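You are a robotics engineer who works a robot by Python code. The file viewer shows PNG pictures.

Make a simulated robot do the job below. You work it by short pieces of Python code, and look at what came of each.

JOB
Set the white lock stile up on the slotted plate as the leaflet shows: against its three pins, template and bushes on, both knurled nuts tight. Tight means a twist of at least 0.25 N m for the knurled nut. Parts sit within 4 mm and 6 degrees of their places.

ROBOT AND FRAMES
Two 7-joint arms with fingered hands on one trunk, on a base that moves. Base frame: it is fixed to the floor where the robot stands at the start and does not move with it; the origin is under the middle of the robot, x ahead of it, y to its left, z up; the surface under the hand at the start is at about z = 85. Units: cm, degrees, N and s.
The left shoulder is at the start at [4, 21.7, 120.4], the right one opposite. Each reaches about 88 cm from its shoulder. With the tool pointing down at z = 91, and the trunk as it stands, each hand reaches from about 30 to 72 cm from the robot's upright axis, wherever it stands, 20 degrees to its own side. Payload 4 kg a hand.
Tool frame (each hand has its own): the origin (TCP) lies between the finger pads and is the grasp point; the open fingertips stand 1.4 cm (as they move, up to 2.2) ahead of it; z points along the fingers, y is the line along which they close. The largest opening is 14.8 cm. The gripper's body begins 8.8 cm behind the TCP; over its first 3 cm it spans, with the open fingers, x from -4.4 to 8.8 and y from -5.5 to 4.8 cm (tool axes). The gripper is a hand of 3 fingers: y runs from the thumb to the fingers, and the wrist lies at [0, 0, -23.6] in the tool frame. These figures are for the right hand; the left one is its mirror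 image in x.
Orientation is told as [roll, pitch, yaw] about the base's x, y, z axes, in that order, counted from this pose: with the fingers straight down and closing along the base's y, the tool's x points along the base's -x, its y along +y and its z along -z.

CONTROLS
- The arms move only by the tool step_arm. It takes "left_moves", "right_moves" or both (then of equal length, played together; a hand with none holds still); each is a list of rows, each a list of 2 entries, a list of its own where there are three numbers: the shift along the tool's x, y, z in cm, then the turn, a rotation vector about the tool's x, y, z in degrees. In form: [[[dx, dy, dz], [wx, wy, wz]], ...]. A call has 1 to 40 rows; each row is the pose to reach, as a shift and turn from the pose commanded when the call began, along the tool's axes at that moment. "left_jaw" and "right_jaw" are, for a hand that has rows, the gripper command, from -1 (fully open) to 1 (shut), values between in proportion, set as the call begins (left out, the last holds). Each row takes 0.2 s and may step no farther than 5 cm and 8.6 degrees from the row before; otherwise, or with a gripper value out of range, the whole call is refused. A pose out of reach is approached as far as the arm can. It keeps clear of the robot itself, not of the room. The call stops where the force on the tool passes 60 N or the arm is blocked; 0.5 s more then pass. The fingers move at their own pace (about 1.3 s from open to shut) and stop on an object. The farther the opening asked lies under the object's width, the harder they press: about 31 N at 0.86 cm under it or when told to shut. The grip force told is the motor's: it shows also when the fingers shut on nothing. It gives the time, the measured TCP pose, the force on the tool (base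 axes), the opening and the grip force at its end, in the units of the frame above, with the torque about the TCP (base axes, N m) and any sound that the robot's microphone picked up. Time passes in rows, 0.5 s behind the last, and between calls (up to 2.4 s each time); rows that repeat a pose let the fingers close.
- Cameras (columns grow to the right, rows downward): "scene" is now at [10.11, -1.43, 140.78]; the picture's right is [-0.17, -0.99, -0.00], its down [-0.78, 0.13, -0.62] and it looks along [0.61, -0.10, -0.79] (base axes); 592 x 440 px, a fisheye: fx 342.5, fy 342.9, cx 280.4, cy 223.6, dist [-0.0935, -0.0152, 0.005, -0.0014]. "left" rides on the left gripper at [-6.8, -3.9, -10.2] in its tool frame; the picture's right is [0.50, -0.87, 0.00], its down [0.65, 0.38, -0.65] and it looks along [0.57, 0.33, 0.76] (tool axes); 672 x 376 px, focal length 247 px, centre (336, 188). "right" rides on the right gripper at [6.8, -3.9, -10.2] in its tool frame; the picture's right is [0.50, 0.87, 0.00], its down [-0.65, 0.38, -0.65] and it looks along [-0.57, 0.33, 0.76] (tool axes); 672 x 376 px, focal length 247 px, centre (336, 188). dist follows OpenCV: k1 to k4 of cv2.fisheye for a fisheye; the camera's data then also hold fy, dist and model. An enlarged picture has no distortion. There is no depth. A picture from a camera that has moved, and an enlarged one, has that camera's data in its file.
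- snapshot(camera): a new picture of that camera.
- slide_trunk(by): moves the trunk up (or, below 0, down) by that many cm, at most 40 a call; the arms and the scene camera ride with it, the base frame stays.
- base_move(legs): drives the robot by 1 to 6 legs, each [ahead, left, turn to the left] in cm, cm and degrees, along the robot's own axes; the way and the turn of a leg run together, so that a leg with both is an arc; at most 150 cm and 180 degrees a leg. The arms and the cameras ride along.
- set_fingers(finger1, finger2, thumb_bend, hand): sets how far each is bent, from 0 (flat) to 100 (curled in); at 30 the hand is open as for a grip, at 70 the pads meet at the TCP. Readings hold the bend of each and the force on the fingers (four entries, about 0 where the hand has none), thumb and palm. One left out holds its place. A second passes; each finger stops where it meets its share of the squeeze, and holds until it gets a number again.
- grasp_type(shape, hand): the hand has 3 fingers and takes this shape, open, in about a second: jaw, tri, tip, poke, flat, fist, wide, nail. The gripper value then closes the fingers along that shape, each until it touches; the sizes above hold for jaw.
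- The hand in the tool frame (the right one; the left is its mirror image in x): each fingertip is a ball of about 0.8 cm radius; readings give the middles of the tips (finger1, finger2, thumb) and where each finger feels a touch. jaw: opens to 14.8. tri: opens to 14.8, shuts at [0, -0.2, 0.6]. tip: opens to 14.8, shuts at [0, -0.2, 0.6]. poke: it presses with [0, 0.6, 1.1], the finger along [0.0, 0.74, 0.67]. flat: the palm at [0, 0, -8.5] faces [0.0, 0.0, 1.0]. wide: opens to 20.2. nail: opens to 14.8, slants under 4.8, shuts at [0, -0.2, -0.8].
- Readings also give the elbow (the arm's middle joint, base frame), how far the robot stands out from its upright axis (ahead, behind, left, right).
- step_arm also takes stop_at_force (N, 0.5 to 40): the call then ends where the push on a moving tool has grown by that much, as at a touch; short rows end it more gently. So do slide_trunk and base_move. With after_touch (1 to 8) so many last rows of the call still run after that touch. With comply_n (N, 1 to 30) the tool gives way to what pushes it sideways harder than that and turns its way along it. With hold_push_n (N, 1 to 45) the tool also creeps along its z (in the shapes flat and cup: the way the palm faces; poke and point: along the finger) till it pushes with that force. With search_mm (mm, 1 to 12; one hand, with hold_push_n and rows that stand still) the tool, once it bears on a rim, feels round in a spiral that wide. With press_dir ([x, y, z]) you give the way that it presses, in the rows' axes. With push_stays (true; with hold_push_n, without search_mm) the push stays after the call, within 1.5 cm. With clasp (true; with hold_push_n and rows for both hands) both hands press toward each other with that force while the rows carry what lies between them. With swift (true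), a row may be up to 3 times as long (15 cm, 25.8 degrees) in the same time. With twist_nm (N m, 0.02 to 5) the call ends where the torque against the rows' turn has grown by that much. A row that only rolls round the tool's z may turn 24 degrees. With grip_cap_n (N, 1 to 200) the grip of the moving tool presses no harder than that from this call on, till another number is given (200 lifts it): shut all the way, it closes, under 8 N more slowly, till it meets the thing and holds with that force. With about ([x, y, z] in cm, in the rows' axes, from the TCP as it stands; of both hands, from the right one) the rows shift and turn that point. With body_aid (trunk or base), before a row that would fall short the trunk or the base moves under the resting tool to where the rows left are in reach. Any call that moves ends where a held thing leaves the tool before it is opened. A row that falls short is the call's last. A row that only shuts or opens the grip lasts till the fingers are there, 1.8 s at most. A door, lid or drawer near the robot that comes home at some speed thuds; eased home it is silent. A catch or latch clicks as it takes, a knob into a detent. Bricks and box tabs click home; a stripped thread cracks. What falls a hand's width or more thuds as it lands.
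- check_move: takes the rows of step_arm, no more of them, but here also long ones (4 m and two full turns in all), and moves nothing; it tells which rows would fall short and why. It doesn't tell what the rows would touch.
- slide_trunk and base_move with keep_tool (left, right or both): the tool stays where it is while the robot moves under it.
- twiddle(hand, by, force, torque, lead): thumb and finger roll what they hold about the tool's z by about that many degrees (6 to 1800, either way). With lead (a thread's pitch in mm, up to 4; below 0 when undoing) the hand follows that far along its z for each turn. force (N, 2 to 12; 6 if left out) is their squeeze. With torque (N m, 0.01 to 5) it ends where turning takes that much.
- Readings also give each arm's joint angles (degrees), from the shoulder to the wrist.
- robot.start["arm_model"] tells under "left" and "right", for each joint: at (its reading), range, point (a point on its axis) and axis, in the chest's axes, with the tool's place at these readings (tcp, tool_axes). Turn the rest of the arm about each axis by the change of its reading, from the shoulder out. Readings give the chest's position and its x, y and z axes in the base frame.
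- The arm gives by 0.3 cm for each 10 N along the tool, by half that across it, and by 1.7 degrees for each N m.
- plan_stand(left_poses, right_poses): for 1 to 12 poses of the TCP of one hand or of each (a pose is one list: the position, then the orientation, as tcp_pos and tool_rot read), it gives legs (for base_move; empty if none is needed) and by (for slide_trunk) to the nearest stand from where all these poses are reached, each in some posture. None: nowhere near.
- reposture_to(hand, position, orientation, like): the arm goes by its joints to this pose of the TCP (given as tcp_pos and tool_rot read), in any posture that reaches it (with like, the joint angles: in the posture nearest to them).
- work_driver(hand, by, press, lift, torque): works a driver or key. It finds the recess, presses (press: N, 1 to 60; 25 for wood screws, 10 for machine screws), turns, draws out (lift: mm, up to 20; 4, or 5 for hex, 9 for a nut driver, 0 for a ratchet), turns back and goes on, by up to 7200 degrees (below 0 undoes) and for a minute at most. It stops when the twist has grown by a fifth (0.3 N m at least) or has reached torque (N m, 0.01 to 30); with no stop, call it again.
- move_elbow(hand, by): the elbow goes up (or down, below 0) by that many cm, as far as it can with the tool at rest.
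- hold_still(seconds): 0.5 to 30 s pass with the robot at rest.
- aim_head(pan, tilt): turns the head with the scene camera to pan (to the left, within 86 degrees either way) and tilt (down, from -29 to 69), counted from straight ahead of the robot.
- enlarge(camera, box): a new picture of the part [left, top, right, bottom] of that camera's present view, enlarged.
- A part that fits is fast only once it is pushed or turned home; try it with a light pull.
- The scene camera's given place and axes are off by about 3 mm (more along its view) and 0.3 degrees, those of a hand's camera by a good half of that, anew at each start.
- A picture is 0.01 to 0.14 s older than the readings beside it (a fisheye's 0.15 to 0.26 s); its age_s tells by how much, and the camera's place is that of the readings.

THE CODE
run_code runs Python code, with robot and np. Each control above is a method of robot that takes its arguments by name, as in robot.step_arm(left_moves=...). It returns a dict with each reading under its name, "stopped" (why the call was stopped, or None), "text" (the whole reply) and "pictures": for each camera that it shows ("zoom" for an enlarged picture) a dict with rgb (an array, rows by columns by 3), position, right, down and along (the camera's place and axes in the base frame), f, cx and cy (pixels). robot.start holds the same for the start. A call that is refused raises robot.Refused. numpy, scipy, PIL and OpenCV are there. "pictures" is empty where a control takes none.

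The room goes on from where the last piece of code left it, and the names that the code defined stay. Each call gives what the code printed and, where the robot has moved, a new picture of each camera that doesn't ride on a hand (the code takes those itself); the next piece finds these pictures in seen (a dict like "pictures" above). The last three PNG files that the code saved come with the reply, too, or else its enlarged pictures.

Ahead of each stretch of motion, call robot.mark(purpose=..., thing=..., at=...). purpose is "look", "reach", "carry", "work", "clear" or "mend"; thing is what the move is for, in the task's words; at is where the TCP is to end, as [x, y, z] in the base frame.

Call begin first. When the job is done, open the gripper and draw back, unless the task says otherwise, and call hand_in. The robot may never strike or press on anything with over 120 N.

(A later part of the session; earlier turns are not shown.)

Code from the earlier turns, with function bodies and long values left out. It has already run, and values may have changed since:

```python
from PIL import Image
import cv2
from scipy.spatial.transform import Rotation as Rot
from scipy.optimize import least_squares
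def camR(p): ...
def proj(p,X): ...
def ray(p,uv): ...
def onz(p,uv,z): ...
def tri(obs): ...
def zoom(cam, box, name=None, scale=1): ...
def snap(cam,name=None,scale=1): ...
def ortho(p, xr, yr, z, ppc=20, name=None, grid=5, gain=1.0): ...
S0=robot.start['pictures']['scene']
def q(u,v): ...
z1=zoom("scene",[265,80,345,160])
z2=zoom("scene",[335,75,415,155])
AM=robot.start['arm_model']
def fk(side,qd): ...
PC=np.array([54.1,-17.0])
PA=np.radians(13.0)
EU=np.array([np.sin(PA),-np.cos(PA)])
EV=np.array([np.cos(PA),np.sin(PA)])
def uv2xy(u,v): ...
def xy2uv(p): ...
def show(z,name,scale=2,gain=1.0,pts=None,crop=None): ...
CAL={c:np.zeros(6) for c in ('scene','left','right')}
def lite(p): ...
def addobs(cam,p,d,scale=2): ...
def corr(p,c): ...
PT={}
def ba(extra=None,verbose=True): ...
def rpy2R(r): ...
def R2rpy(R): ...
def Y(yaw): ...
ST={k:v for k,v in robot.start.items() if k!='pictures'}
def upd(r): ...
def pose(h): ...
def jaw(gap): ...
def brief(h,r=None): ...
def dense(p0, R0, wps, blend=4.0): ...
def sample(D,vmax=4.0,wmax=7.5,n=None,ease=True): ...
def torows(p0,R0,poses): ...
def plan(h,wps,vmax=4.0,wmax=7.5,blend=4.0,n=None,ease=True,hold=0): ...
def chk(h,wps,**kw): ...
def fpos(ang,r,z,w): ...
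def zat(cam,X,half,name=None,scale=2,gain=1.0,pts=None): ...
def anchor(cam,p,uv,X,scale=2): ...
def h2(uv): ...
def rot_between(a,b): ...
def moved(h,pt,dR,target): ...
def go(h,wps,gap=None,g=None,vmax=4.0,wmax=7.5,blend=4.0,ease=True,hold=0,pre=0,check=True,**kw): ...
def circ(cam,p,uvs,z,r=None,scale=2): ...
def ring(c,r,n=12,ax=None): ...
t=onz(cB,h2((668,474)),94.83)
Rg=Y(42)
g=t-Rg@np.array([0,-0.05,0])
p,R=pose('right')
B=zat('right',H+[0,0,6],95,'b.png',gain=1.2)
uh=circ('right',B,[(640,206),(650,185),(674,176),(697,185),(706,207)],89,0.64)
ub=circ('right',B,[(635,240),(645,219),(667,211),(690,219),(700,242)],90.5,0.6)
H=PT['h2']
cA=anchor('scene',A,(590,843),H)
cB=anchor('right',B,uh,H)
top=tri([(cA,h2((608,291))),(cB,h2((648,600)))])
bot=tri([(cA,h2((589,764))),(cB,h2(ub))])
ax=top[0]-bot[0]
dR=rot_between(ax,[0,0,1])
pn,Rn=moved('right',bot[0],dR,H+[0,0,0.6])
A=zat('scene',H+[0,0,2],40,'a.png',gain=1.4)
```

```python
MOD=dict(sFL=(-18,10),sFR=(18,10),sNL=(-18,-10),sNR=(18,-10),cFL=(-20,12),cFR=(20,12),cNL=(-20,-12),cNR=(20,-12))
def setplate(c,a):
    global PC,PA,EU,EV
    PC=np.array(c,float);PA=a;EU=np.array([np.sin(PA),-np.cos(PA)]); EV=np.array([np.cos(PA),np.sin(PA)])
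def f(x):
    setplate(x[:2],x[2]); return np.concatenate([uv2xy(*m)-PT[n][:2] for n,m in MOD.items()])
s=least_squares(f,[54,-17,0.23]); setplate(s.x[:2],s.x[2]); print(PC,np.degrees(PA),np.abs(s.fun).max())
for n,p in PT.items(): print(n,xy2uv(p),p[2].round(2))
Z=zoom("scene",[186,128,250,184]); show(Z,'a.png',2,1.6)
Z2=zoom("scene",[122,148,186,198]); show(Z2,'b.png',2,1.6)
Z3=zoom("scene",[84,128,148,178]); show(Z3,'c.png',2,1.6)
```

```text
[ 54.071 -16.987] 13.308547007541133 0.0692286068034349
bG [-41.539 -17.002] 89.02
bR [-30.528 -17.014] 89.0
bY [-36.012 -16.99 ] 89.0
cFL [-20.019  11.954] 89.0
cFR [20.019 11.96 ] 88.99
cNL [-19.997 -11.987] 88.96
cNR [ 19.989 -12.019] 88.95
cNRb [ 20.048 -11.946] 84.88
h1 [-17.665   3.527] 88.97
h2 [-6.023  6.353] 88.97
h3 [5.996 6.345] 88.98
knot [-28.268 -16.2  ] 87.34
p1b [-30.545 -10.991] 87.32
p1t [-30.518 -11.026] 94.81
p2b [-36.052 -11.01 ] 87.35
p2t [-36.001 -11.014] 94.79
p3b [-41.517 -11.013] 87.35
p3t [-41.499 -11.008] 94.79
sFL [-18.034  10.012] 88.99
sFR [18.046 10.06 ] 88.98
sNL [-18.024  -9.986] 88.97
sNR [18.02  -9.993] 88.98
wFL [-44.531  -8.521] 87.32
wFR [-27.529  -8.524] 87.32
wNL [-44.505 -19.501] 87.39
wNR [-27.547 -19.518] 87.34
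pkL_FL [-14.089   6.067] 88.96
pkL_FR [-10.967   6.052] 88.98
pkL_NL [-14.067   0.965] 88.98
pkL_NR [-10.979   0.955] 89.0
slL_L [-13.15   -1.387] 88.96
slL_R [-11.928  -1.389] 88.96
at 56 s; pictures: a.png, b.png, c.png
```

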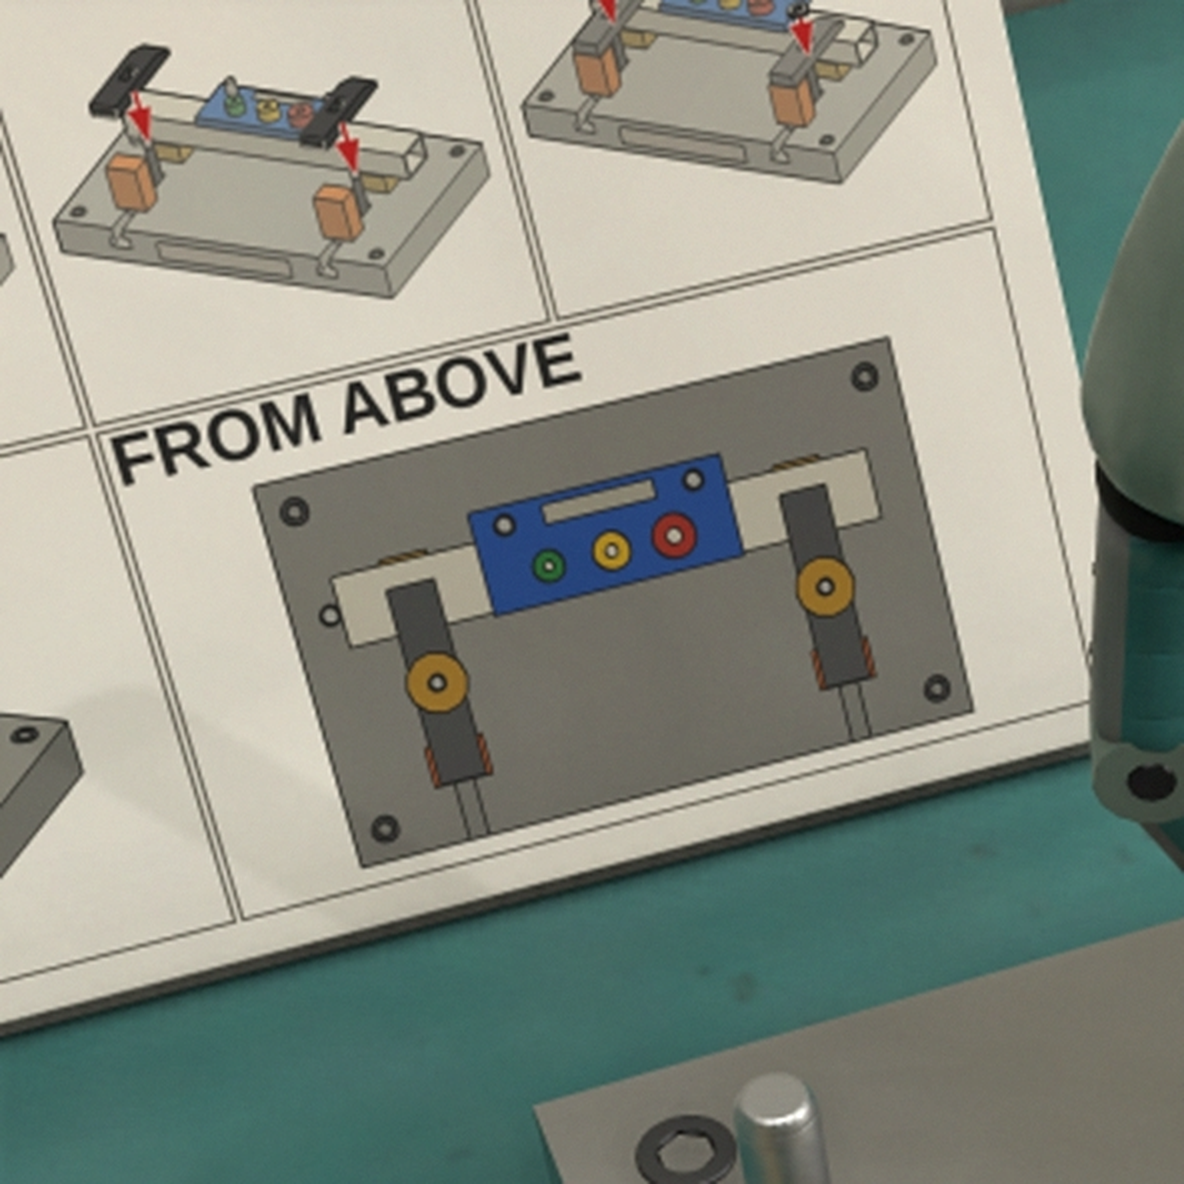

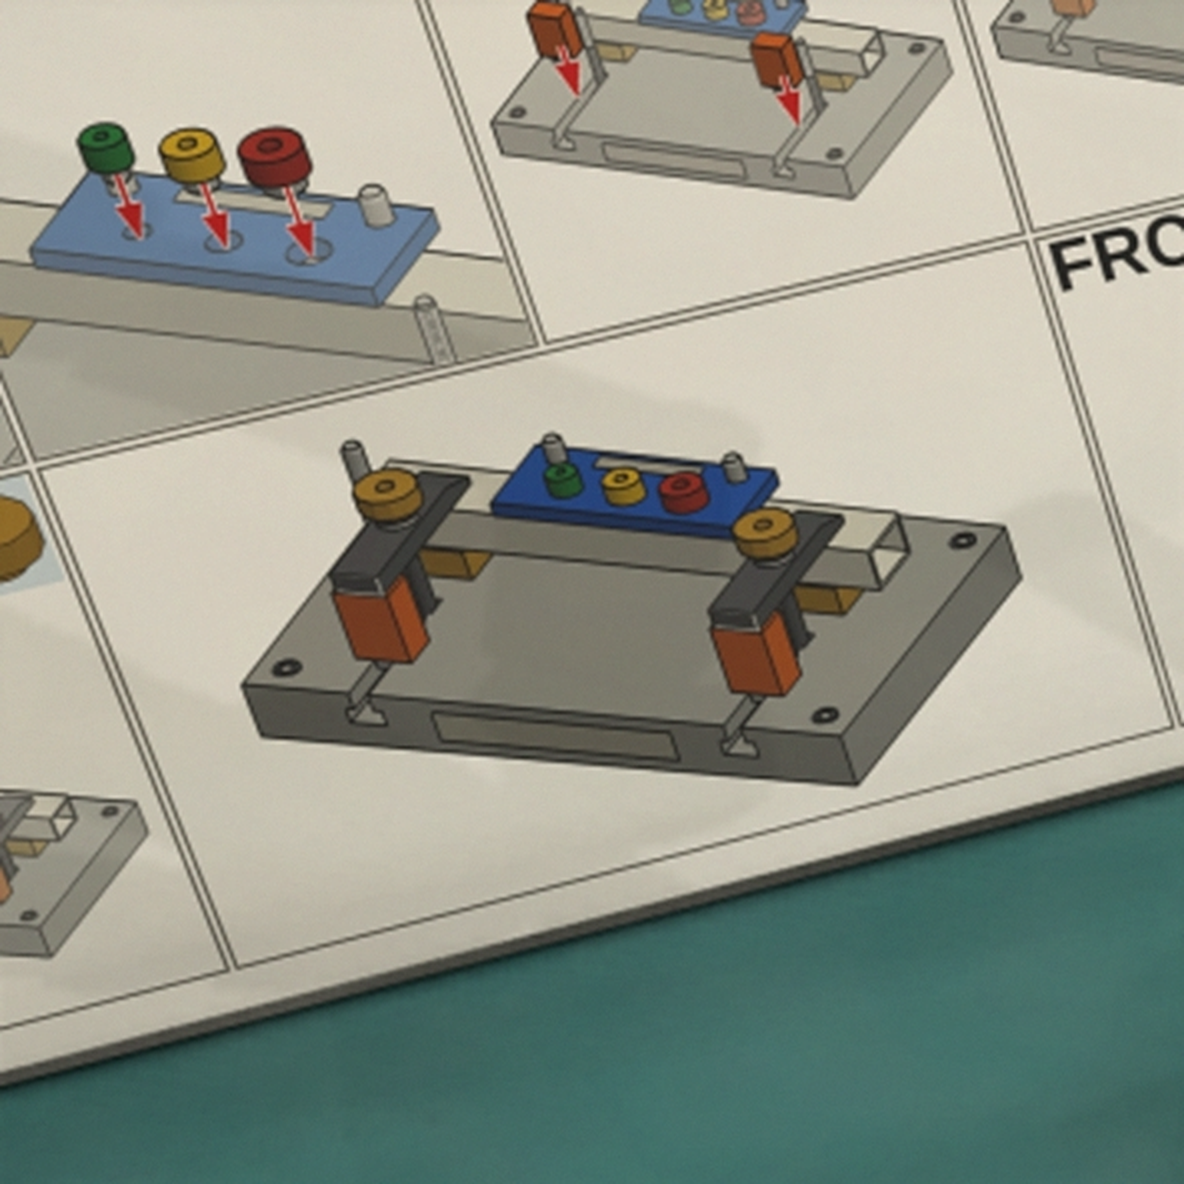

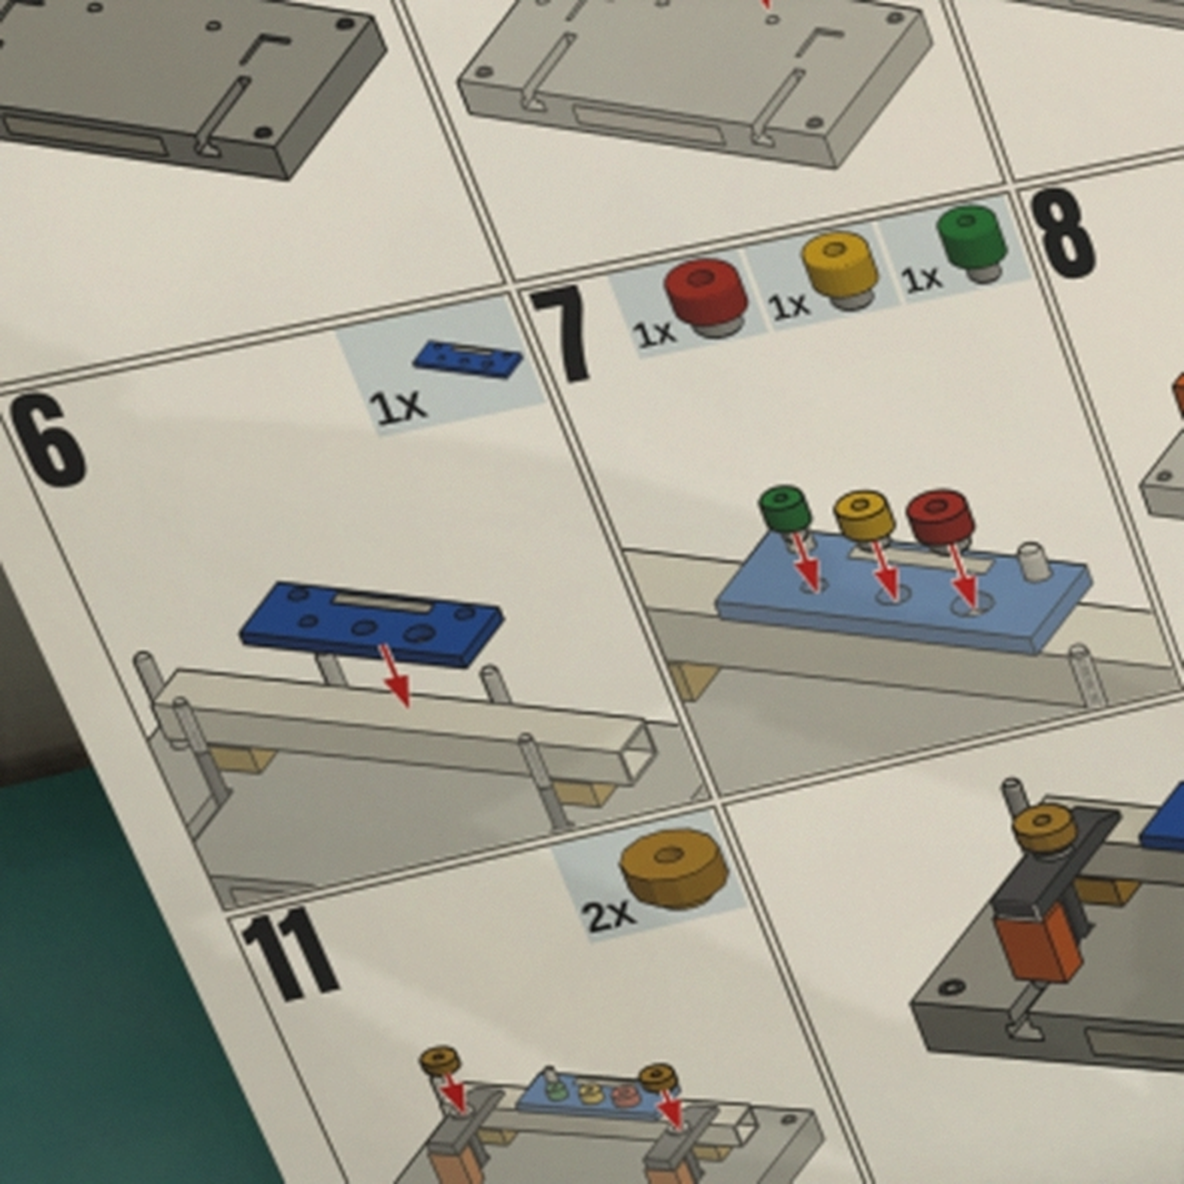

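```python
src=np.array([(253,486),(889,337),(973,711),(362,867),(294,512),(864,377),(937,689),(385,829)],float)
dst=np.array([(-20,12),(20,12),(20,-12),(-20,-12),(-18,10),(18,10),(18,-10),(-18,-10)],float)
Hm,_=cv2.findHomography(src,dst)
def lf(p): return cv2.perspectiveTransform(np.array([[p]],float),Hm)[0,0].round(2)
for n,p in dict(h1=(330,615),h2=(504,525),h3=(693,480),bG=(548,566),bY=(611,551),bR=(674,536),boltL=(437,683),boltR=(825,587),stFL=(331,577),stNL=(351,648),stFR=(864,449),stNR=(880,517),tFL=(468,513),tFR=(720,454),tNR=(743,556),tNL=(495,616),spLFL=(386,590),spLFR=(433,579),spRFL=(779,494),spRFR=(825,484),hLNL=(435,788),hLNR=(493,773),hLFL=(424,748),hLFR=(483,733),hRNL=(821,690),hRNR=(875,677),hRFL=(812,651),hRFR=(866,638)).items(): print(n,lf(p))
M=np.array([[28,0,21*28],[0,-28,13*28],[0,0,1]])@Hm@np.diag([2,2,1])
Image.fromarray(np.clip(cv2.warpPerspective(Z['rgb'],M,(42*28,26*28),flags=cv2.INTER_CUBIC)*1.7,0,255).astype(np.uint8)).save('a.png')
def W(cam,p,uv,z,s=2):
    X=onz(corr(p,CAL[cam]),(uv[0]/s,uv[1]/s),z); return np.array([*xy2uv(X),z]).round(2)
def vert(cam,p,uvb,uvt,z=85,s=2):
    c=corr(p,CAL[cam]); X=onz(c,(uvb[0]/s,uvb[1]/s),z); o,d=ray(c,(uvt[0]/s,uvt[1]/s)); t=((X-o)[:2]@d[:2])/(d[:2]@d[:2]); return xy2uv(X).round(2),(o+t*d)[2].round(2)
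print('brassF',vert('scene',z1,(256,673),(257,579)),vert('scene',z1,(386,658),(388,560)),[W('scene',z1,uv,87.9) for uv in [(257,579),(388,560),(334,436),(206,455)]])
print('orA',vert('scene',z1,(418,875),(421,772)),vert('scene',z1,(586,898),(591,795)),[W('scene',z1,uv,87.6) for uv in [(421,772),(591,795),(637,655),(469,634)]])
print('orB',vert('scene',z2,(167,706),(182,619)),vert('scene',z2,(323,794),(339,703)),[W('scene',z2,uv,87.6) for uv in [(182,619),(339,703),(433,650),(279,563)]])
print('templ',vert('scene',z2,(487,578),(491,544)),[W('scene',z2,uv,86.2) for uv in [(491,544),(390,418),(922,334),(476,427),(880,364),(596,476),(734,455),(870,433)]])
print('washF',W('scene',z2,(181,526),85.4),W('scene',z2,(133,526),85.4),W('scene',z2,(229,532),85.4))
print('stile',vert('scene',z2,(627,787),(659,682)),[W('scene',z2,uv,88.0) for uv in [(659,682),(809,641)]])
for n,uv,zz in [('brassR',(513,197),87.9),('boltR',(470,180),85.8),('boltN',(385,279),85.8),('strapR',(401,169),86.2),('strapL',(118,246),86.2),('nut1',(266,322),86.6),('nut2',(335,292),86.6),('washR',(478,169),85.3)]:
    print(n,W('scene',S0,uv,zz,1))
```

```text
h1 [-17.65   3.52]
h2 [-6.01  6.33]
h3 [6.   6.31]
bG [-4.04  3.3 ]
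bY [-0.03  3.28]
bR [4.   3.26]
boltL [-12.5   -2.04]
boltR [12.49 -2.02]
stFL [-16.97   5.72]
stNL [-16.98   1.28]
stFR [16.92  5.72]
stNR [16.93  1.4 ]
tFL [-7.94  7.53]
tFR [8.02 7.47]
tNR [7.9  1.06]
tNL [-7.98  1.1 ]
spLFL [-13.98   4.19]
spLFR [-11.05   4.17]
spRFL [11.03  4.25]
spRFR [14.    4.19]
hLNL [-14.35  -8.31]
hLNR [-10.64  -8.29]
hLFL [-14.34  -5.73]
hLFR [-10.58  -5.72]
hRNL [10.71 -8.27]
hRNR [14.28 -8.31]
hRFL [10.73 -5.73]
hRFR [14.3  -5.76]
brassF (array([ 6.21, 35.3 ]), np.float64(87.34)) (array([ 9.05, 34.71]), np.float64(87.44)) [array([ 5.9 , 34.53, 87.9 ]), array([ 8.74, 34.09, 87.9 ]), array([ 9.54, 38.83, 87.9 ]), array([ 6.67, 39.23, 87.9 ])]
orA (array([ 6.59, 27.51]), np.float64(87.55)) (array([ 9.49, 25.47]), np.float64(87.55)) [array([ 6.54, 27.46, 87.6 ]), array([ 9.41, 25.44, 87.6 ]), array([12.35, 29.37, 87.6 ]), array([ 9.42, 31.4 , 87.6 ])]
orB (array([25.77, 31.28]), np.float64(87.44)) (array([27.44, 26.56]), np.float64(87.53)) [array([25.61, 31.09, 87.6 ]), array([27.29, 26.53, 87.6 ]), array([30.59, 27.57, 87.6 ]), array([29.09, 32.31, 87.6 ])]
templ (array([36.37, 33.07]), np.float64(85.95)) [array([36.01, 32.82, 86.2 ]), array([36.86, 39.04, 86.2 ]), array([52.66, 37.11, 86.2 ]), array([38.74, 37.77, 86.2 ]), array([50.64, 36.26, 86.2 ]), array([40.33, 34.5 , 86.2 ]), array([44.29, 33.96, 86.2 ]), array([48.27, 33.47, 86.2 ])]
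washF [29.84 37.74 85.4 ] [28.67 38.23 85.4 ] [30.86 37.01 85.4 ]
stile (array([34.51, 23.92]), np.float64(87.94)) [array([34.45, 23.83, 88.  ]), array([38.8 , 23.88, 88.  ])]
brassR [ 53.99 -16.88  87.9 ]
boltR [45.41 -5.19 85.8 ]
boltN [  4.88 -19.33  85.8 ]
strapR [26.38  4.99 86.2 ]
strapL [-43.23   8.43  86.2 ]
nut1 [-19.19 -18.47  86.6 ]
nut2 [ -5.64 -17.94  86.6 ]
washR [53.09 -2.38 85.3 ]
at 56 s; pictures: a.png
```

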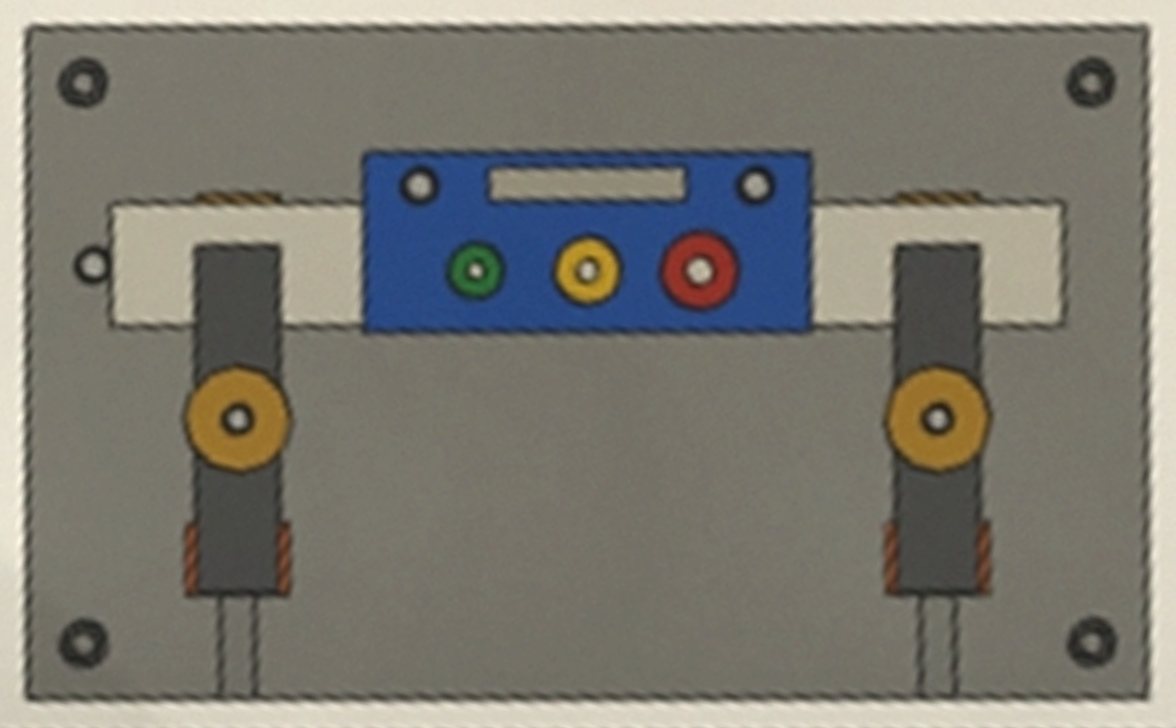

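```python
L=snap('left','a.png',2)
for uv in [(68,405),(110,401),(345,327),(450,272),(530,217),(415,85),(250,113),(61,174)]:
    print(uv,W('scene',S0,uv,85,1))
print(xy2uv(ST['robot x, y, heading']),ST['stands out'])
```

```text
(68, 405) [-63.35 -23.83  85.  ]
(110, 401) [-52.29 -24.21  85.  ]
(345, 327) [ -6.61 -24.41  85.  ]
(450, 272) [ 19.84 -24.34  85.  ]
(530, 217) [ 59.02 -24.05  85.  ]
(415, 85) [66.69 44.47 85.  ]
(250, 113) [-0.33 43.79 85.  ]
(61, 174) [-62.67  45.12  85.  ]
[-29.019 -48.75 ] [64.0, 27.6, 63.2, 37.0]
at 56 s; pictures: a.png
```

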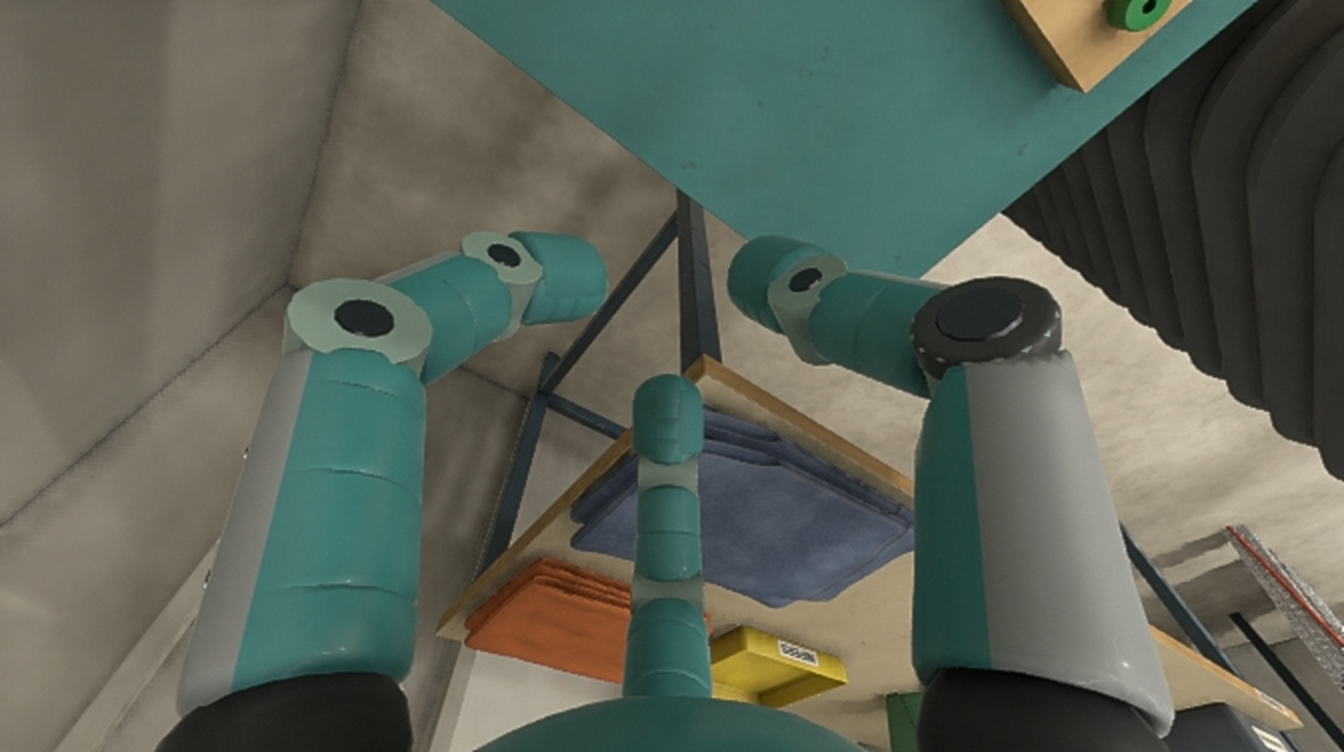

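```python
for uv,zz in [((1230,528),0),((1340,480),0),((1100,400),0),((1340,700),0),((705,355),80),((1300,725),80)]:
    X=onz(L,h2(uv),zz); print(uv,X.round(0),xy2uv(X).round(0))
def ik(side,p,R,q0,elb=None):
    lo,hi=np.array(AM[side]['range']).T
    def f(qq):
        pp,RR,pts=fk(side,qq)
        return np.concatenate([pp-p,np.degrees(Rot.from_matrix(RR.T@R).as_rotvec())*0.4,(qq-q0)*0.0005,[0.02*((pts[3][2]-(pts[1][2]+pts[5][2])/2)-(elb or 0))]])
    s=least_squares(f,np.clip(q0,lo+3,hi-3),bounds=(lo+2,hi-2)); return s.x,np.linalg.norm(s.fun[:6])
def stand(u,v,th): return np.array([*uv2xy(u,v),np.degrees(PA)+th])
def Rz(a): return Rot.from_euler('z',a,degrees=True).as_matrix()
def tochest(st,zc,p,R):
    return Rz(-st[2])@(np.array(p)-[st[0],st[1],0])-[0.8,0,zc-0.3], Rz(-st[2])@R
def P3(u,v,z): return np.array([*uv2xy(u,v),z])
def test(side,st,zc,name,u,v,z,R=None):
    R=Y(st[2]+ (45 if side=='right' else 0)) if R is None else R
    p,Rr=tochest(st,zc,P3(u,v,z),R); qq,e=ik(side,p,Rr,np.array(AM[side]['at']))
    print(name,'chest',p.round(0),'q',qq.round(0),'err',round(e,1))
st=stand(15,-46,70); print(st)
for n,u,v,z in [('brassF',7.8,37,87),('pocketL',-12.5,3.5,91.5),('pocketR',12.5,3.5,91.5),('templ',44.5,35,86.5),('washF',29.8,37.7,86),('green',-41.5,-17,89),('tmplC',0,4.3,95),('boltL',-12.5,-2,97),('boltR',12.5,-2,97),('strapL',-43,8.4,86.5),('nut1',-19,-18.5,86.5),('nut2',-5.6,-18,86.5)]:
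    test('right',st,115,n,u,v,z)
```

```text
(1230, 528) [-256.  -27.    0.] [ -61. -304.]
(1340, 480) [-242.  -63.    0.] [ -24. -299.]
(1100, 400) [-134.   -1.    0.] [ -59. -179.]
(1340, 700) [-593.  -71.    0.] [ -96. -642.]
(705, 355) [19. 52. 80.] [-75. -18.]
(1300, 725) [-181.    8.   80.] [ -79. -223.]
[ 12.759 -42.174  83.309]
brassF chest [ 34. -76. -28.] q [  76.   78.  -81.   41. -121.  103.  -24.] err 0.0
pocketL chest [ 42. -37. -23.] q [  90.   68.  -90.  112. -125.  110.   54.] err 0.0
pocketR chest [ 18. -46. -23.] q [  90.  112.  -89.  141. -125.  110.   39.] err 0.0
templ chest [ -1. -86. -28.] q [ 116.   99. -118.   11. -120.  103.  -74.] err 0.3
washF chest [ 14. -84. -29.] q [ 119.   96. -128.   34. -115.  100.  -47.] err 0.0
green chest [ 62.  -8. -26.] q [  88.   10.  -91.   53. -124.  106.   54.] err 0.0
tmplC chest [ 30. -42. -20.] q [ 111.   88. -104.  129. -124.  117.   46.] err 0.0
boltL chest [ 40. -32. -18.] q [  98.   64.  -90.  119. -122.  117.   61.] err 0.0
boltR chest [ 17. -40. -18.] q [  81.  109.  -68.  142. -112.  118.   40.] err 2.9
strapL chest [ 72. -31. -28.] q [  86.   13.  -96.   11. -113.   94.   15.] err 3.6
nut1 chest [ 41. -14. -28.] q [  86.   37.  -94.  120. -129.  104.   95.] err 0.0
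nut2 chest [ 28. -19. -28.] q [  84.   49.  -95.  142. -130.  105.  105.] err 1.8
at 56 s; pictures: none, as the robot has not moved
```

```python
for uv in [(359,2),(325,150),(290,286),(520,398)]:
    X=onz(L,h2(uv),0); print(uv,X.round(0),xy2uv(X).round(1))
def leg_to(st,cur=None):
    cur=np.array(ST['robot x, y, heading'] if cur is None else cur,float)
    d=Rz(-cur[2])[:2,:2]@(st[:2]-cur[:2]); a=np.radians(st[2]-cur[2])
    if abs(a)>1e-6: 
        da=Rz(-np.degrees(a)/2)[:2,:2]@d*(a/2)/np.sin(a/2)
    else: da=d
    return d,da,np.degrees(a)
stB=stand(12,-46,70); print(stB,leg_to(stB))
```

```text
(359, 2) [77. 85.  0.] [-94.4  45.6]
(325, 150) [ 68. 117.   0.] [-127.    44.8]
(290, 286) [ 58. 159.   0.] [-170.5   44.5]
(520, 398) [ -9. 145.  -0.] [-172.   -24.1]
[ 12.069 -39.254  83.309] (array([ 12.119, -39.284]), array([-18.655, -40.917]), np.float64(83.30854700754114))
at 56 s; pictures: none, as the robot has not moved
```

```python
robot.mark(purpose="clear",thing="third pin",at=[58.8,-9.5,103])
p,R=pose('right')
r=go('right',[(p+[0,0,5.0],None),(p+[0,0,10.0],Y(65))],gap=3.6,pre=1,vmax=3)
stB=stand(11,-47.5,70); d,da,a=leg_to(stB); print(stB,da,a)
robot.mark(purpose="reach",thing="far brass block",at=[92,-16.5,87.2])
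r=upd(robot.base_move(legs=[[float(da[0]),float(da[1]),float(a)]],keep_tool='right')); brief('right',r)
print(ST['robot x, y, heading'],xy2uv(ST['robot x, y, heading']),ST['stands out'])
r=upd(robot.aim_head(pan=-48,tilt=50)); print(ST['head pan, tilt'])
```

```text
right t 58.4 pos [58.61, -9.58, 103.5] rot [0.1, 0.1, 64.8] F [0.5, -0.3, 0.7] T [0.04, 0.03, 0.01] gap 3.56 grip 0.0 stopped None
   tips [[2.29, 1.25, 0.66], [-2.2, 1.13, 0.57], [0.01, -2.59, 0.6]] ff [0.0, 0.0, 0.0, 0.0, 0.1, 0.1] q [100.3, 18.1, -95.9, 71.8, -115.5, 110.0, 42.9]
   > right joints allow a turn about the tool's z of: [150.0, -210.0]
[ 10.379 -38.626  83.309] [-19.58  -39.175] 83.30854700754114
right t 70.6 pos [58.75, -10.04, 103.51] rot [-0.1, -0.1, 65.3] F [0.3, 0.1, -0.8] T [0.03, 0.02, -0.01] gap 3.56 grip 0.1 stopped None
   tips [[2.29, 1.25, 0.66], [-2.2, 1.13, 0.57], [0.01, -2.59, 0.6]] ff [0.0, 0.0, 0.1, 0.0, 0.0, 0.0] q [104.6, 84.6, -92.0, 119.3, -126.3, 124.5, 99.9]
   > cut short: leg 1
[10.63, -39.53, 83.5] [ 11.937 -47.464] [46.7, 27.6, 63.0, 64.5]
[-48.1, 50.1]
at 72 s; pictures: scene
```

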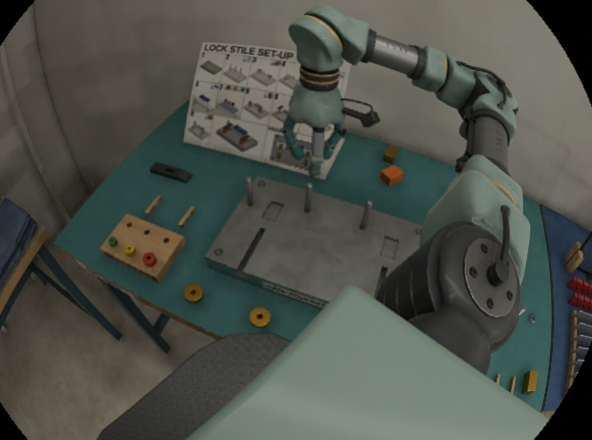

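```python
MOD.update(h1=(-17.65,3.5),h2=(-6,6.35),h3=(6,6.35))
for s_,sg in (('L',-1),('R',1)):
    c=12.52*sg
    MOD.update({'pk%s_FL'%s_:(c-1.56,6.06),'pk%s_FR'%s_:(c+1.56,6.06),'pk%s_NL'%s_:(c-1.56,0.95),'pk%s_NR'%s_:(c+1.56,0.95),'sl%s_L'%s_:(c-0.61,-1.39),'sl%s_R'%s_:(c+0.61,-1.39),'mo%s_L'%s_:(c-0.61,-12),'mo%s_R'%s_:(c+0.61,-12)})
ZP=88.98
def plate_pts(): return np.array([P3(*m,ZP) for m in MOD.values()])
A=zat('scene',P3(-3,0,90),115,'a.png',gain=1.4,pts=plate_pts())
B=zat('scene',P3(8,33,86),32,'b.png',gain=1.5)
C=snap('right'); show(dict(corr(C,CAL['right']),rgb=C['rgb']),'c.png',2,1.2,plate_pts())
```

```text
at 72 s; pictures: a.png, b.png, c.png
```

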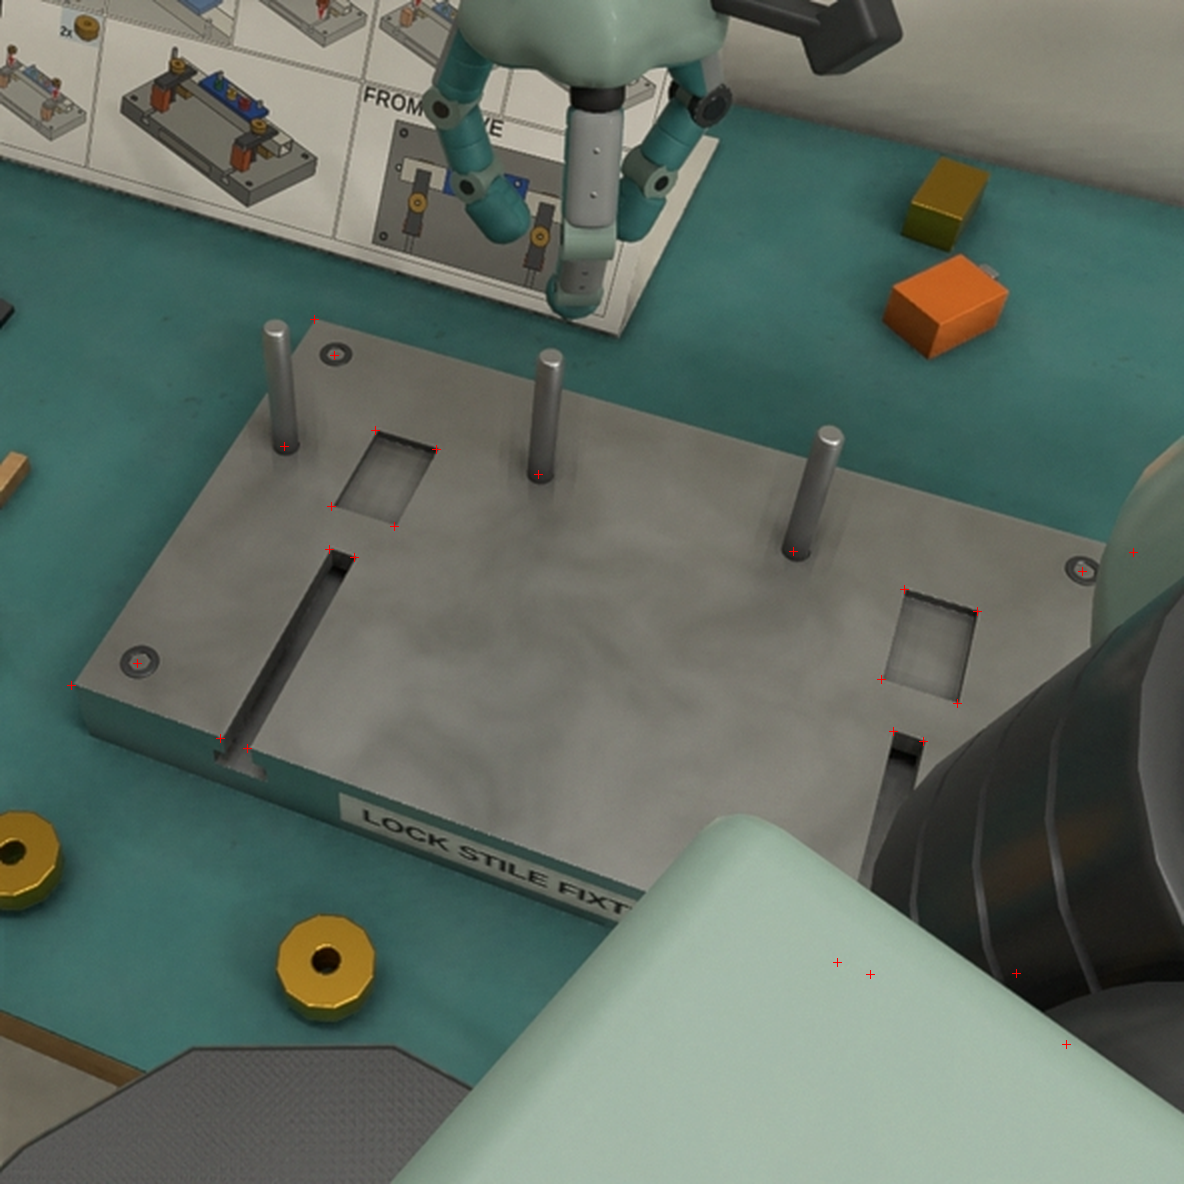

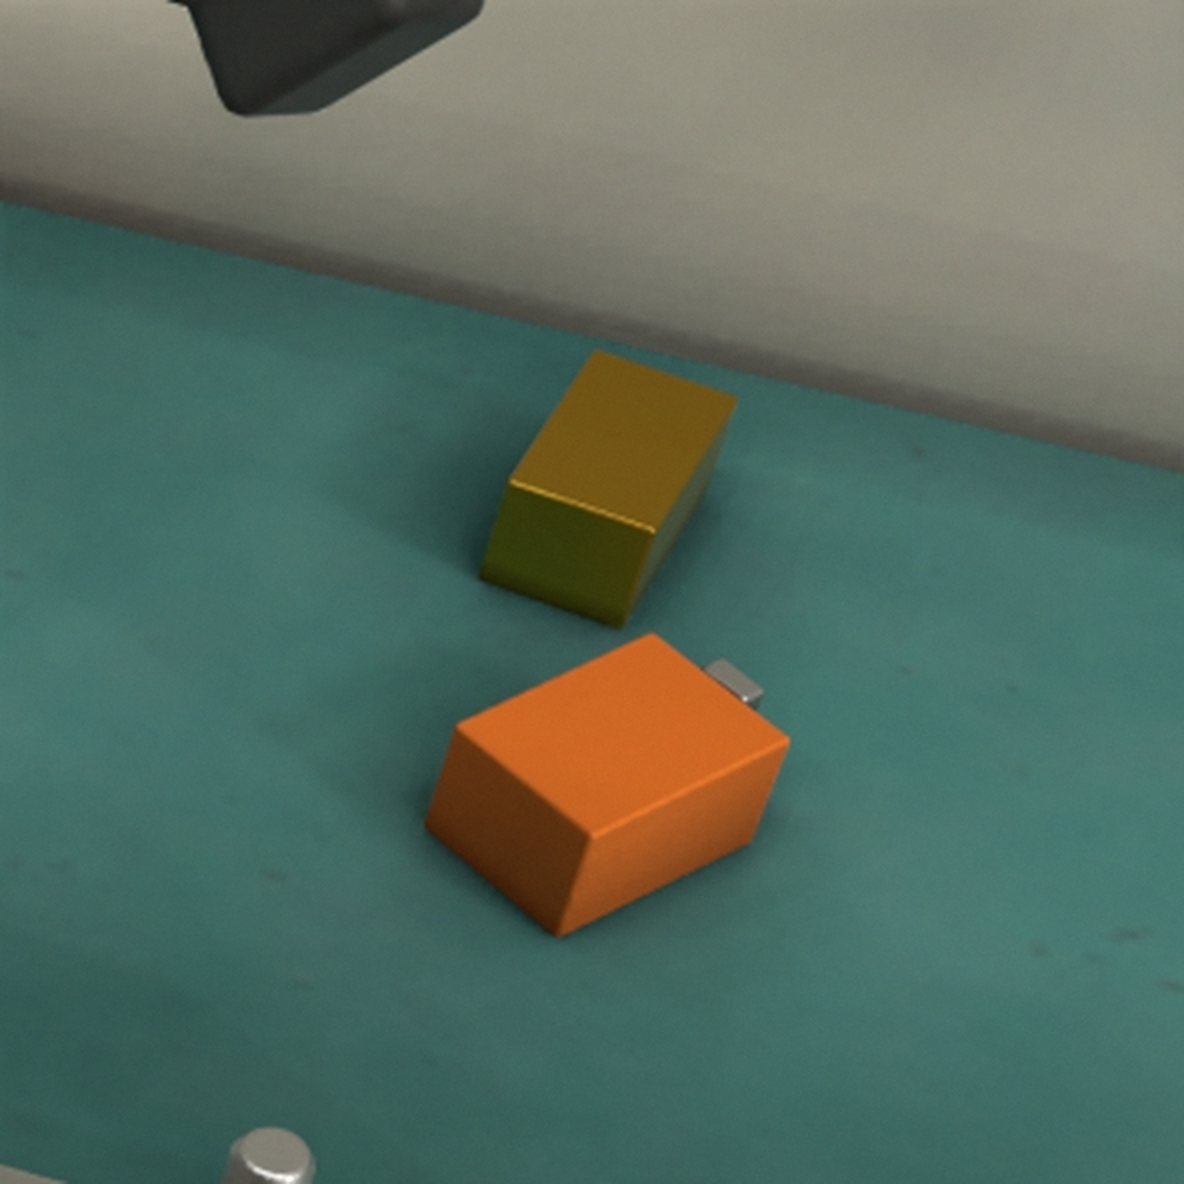

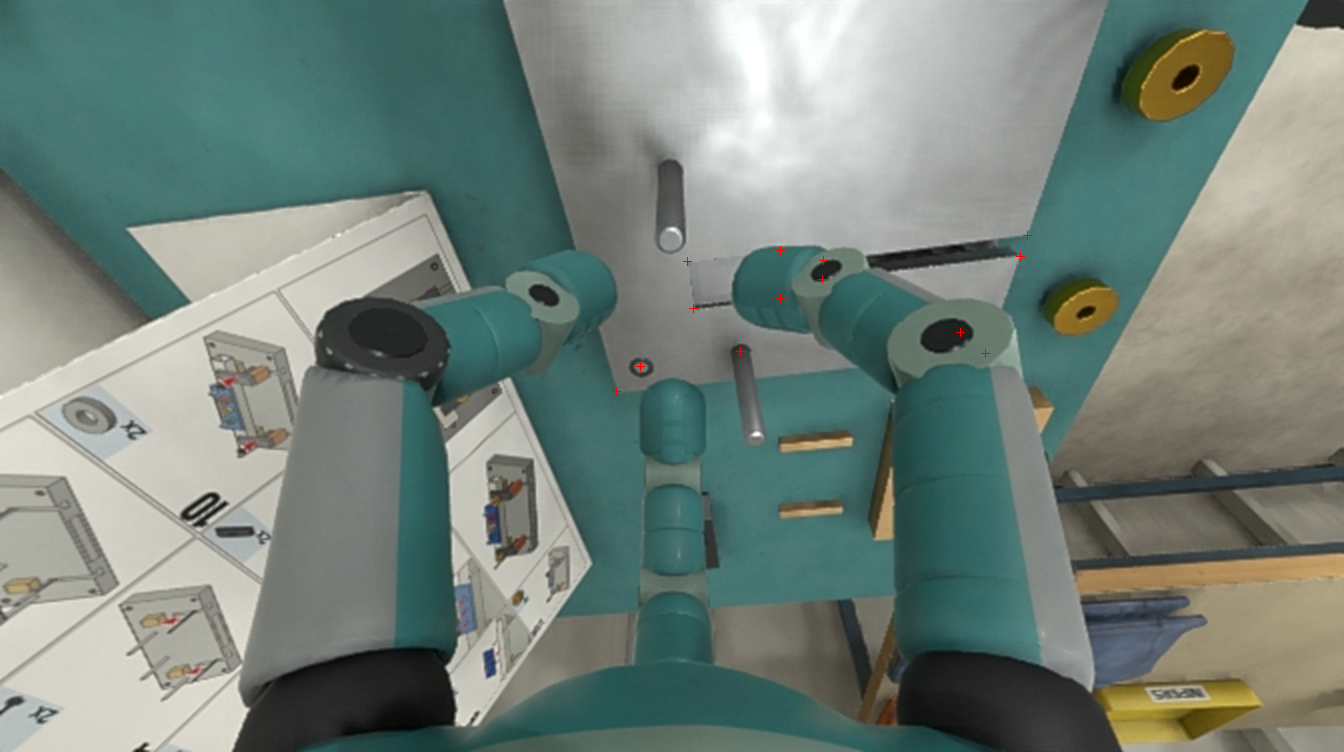

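```python
def rect(cam,p,uvs,z,s=2):
    c=corr(p,CAL[cam]); P=np.array([onz(c,(u/s,v/s),z) for u,v in uvs])
    a=(P[3]-P[0]+P[2]-P[1])/2; b=(P[1]-P[0]+P[2]-P[3])/2
    aa=np.degrees(np.arctan2(a[1],a[0])); ab=np.degrees(np.arctan2(b[1],b[0]))
    print('  rect c',P.mean(0),xy2uv(P.mean(0)),'len',np.linalg.norm(a).round(2),'az',aa.round(1),'wid',np.linalg.norm(b).round(2),'az',ab.round(1))
    return P.mean(0),aa
print(vert('scene',B,(480,578),(510,481)),vert('scene',B,(622,628),(654,528)))
cb,azb=rect('scene',B,[(510,481),(654,528),(738,400),(597,350)],87.4)
rect('scene',z1,[(257,579),(388,560),(334,436),(206,455)],87.4)
cOA,azOA=rect('scene',B,[(458,725),(592,833),(790,740),(652,633)],87.6)
rect('scene',z1,[(421,772),(591,795),(637,655),(469,634)],87.6)
def dirv(az): return np.array([np.cos(np.radians(az)),np.sin(np.radians(az)),0])
def tilt(az,deg): # lean the wrist toward azimuth az
    return Rot.from_rotvec(np.cross([0,0,1],dirv(az))*np.radians(deg)).as_matrix()
Rb=tilt(azb+180,6)@Y(azb+30)
tipc=np.array([cb[0],cb[1],86.8])-0.65*dirv(azb)
pg=tipc-Rb@np.array([0,0,0.5]); print(pg,R2rpy(Rb))
robot.mark(purpose="reach",thing="far brass block",at=pg.tolist())
wps=[(P3(5,14,102.5),Y(50)),(pg+[-1,0,9],Rb),(pg+[0,0,5],None)]
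chk('right',wps+[(pg,None)])
r=go('right',wps,gap=5.6)
A=zat('right',cb,90,'a.png',gain=1.3)
Bs=zat('scene',cb+[0,0,12],70,'b.png',gain=1.3)
```

```text
(array([ 6.26, 35.28]), np.float64(87.4)) (array([ 9.14, 34.81]), np.float64(87.45))
  rect c [ 92.397 -16.251  87.4  ] [ 8.106 37.466] len 4.85 az 3.1 wid 2.9 az -86.2
  rect c [ 92.296 -16.187  87.4  ] [ 8.021 37.383] len 4.83 az 3.9 wid 2.91 az -85.0
  rect c [ 83.949 -19.72   87.6  ] [ 9.537 28.446] len 4.9 az -23.0 wid 3.48 az -112.6
  rect c [ 83.894 -19.622  87.6  ] [ 9.429 28.416] len 4.89 az -23.1 wid 3.53 az -111.6
[ 91.696 -16.289  87.297] [-3.008 -5.194 33.188]
14 every row is in reach
right fingertips at the last pose, as now bent (base frame): [[89.0, -16.4, 86.4], [92.8, -14.0, 86.8], [93.0, -18.4, 86.8]]
right t 75.6 pos [91.47, -16.27, 92.32] rot [-3.0, -5.1, 33.3] F [-0.2, -0.2, 0.5] T [0.0, -0.02, 0.04] gap 5.57 grip 0.1 stopped None
   tips [[3.13, 1.82, 0.53], [-3.12, 1.8, 0.52], [-0.01, -3.54, 0.58]] ff [0.0, 0.1, 0.0, 0.0, 0.0, 0.0] q [87.1, 85.5, -98.2, 53.5, -115.3, 91.7, 81.3]
   > right joints allow a turn about the tool's z of: [90.0, -250.0]
at 76 s; pictures: scene, a.png, b.png
```

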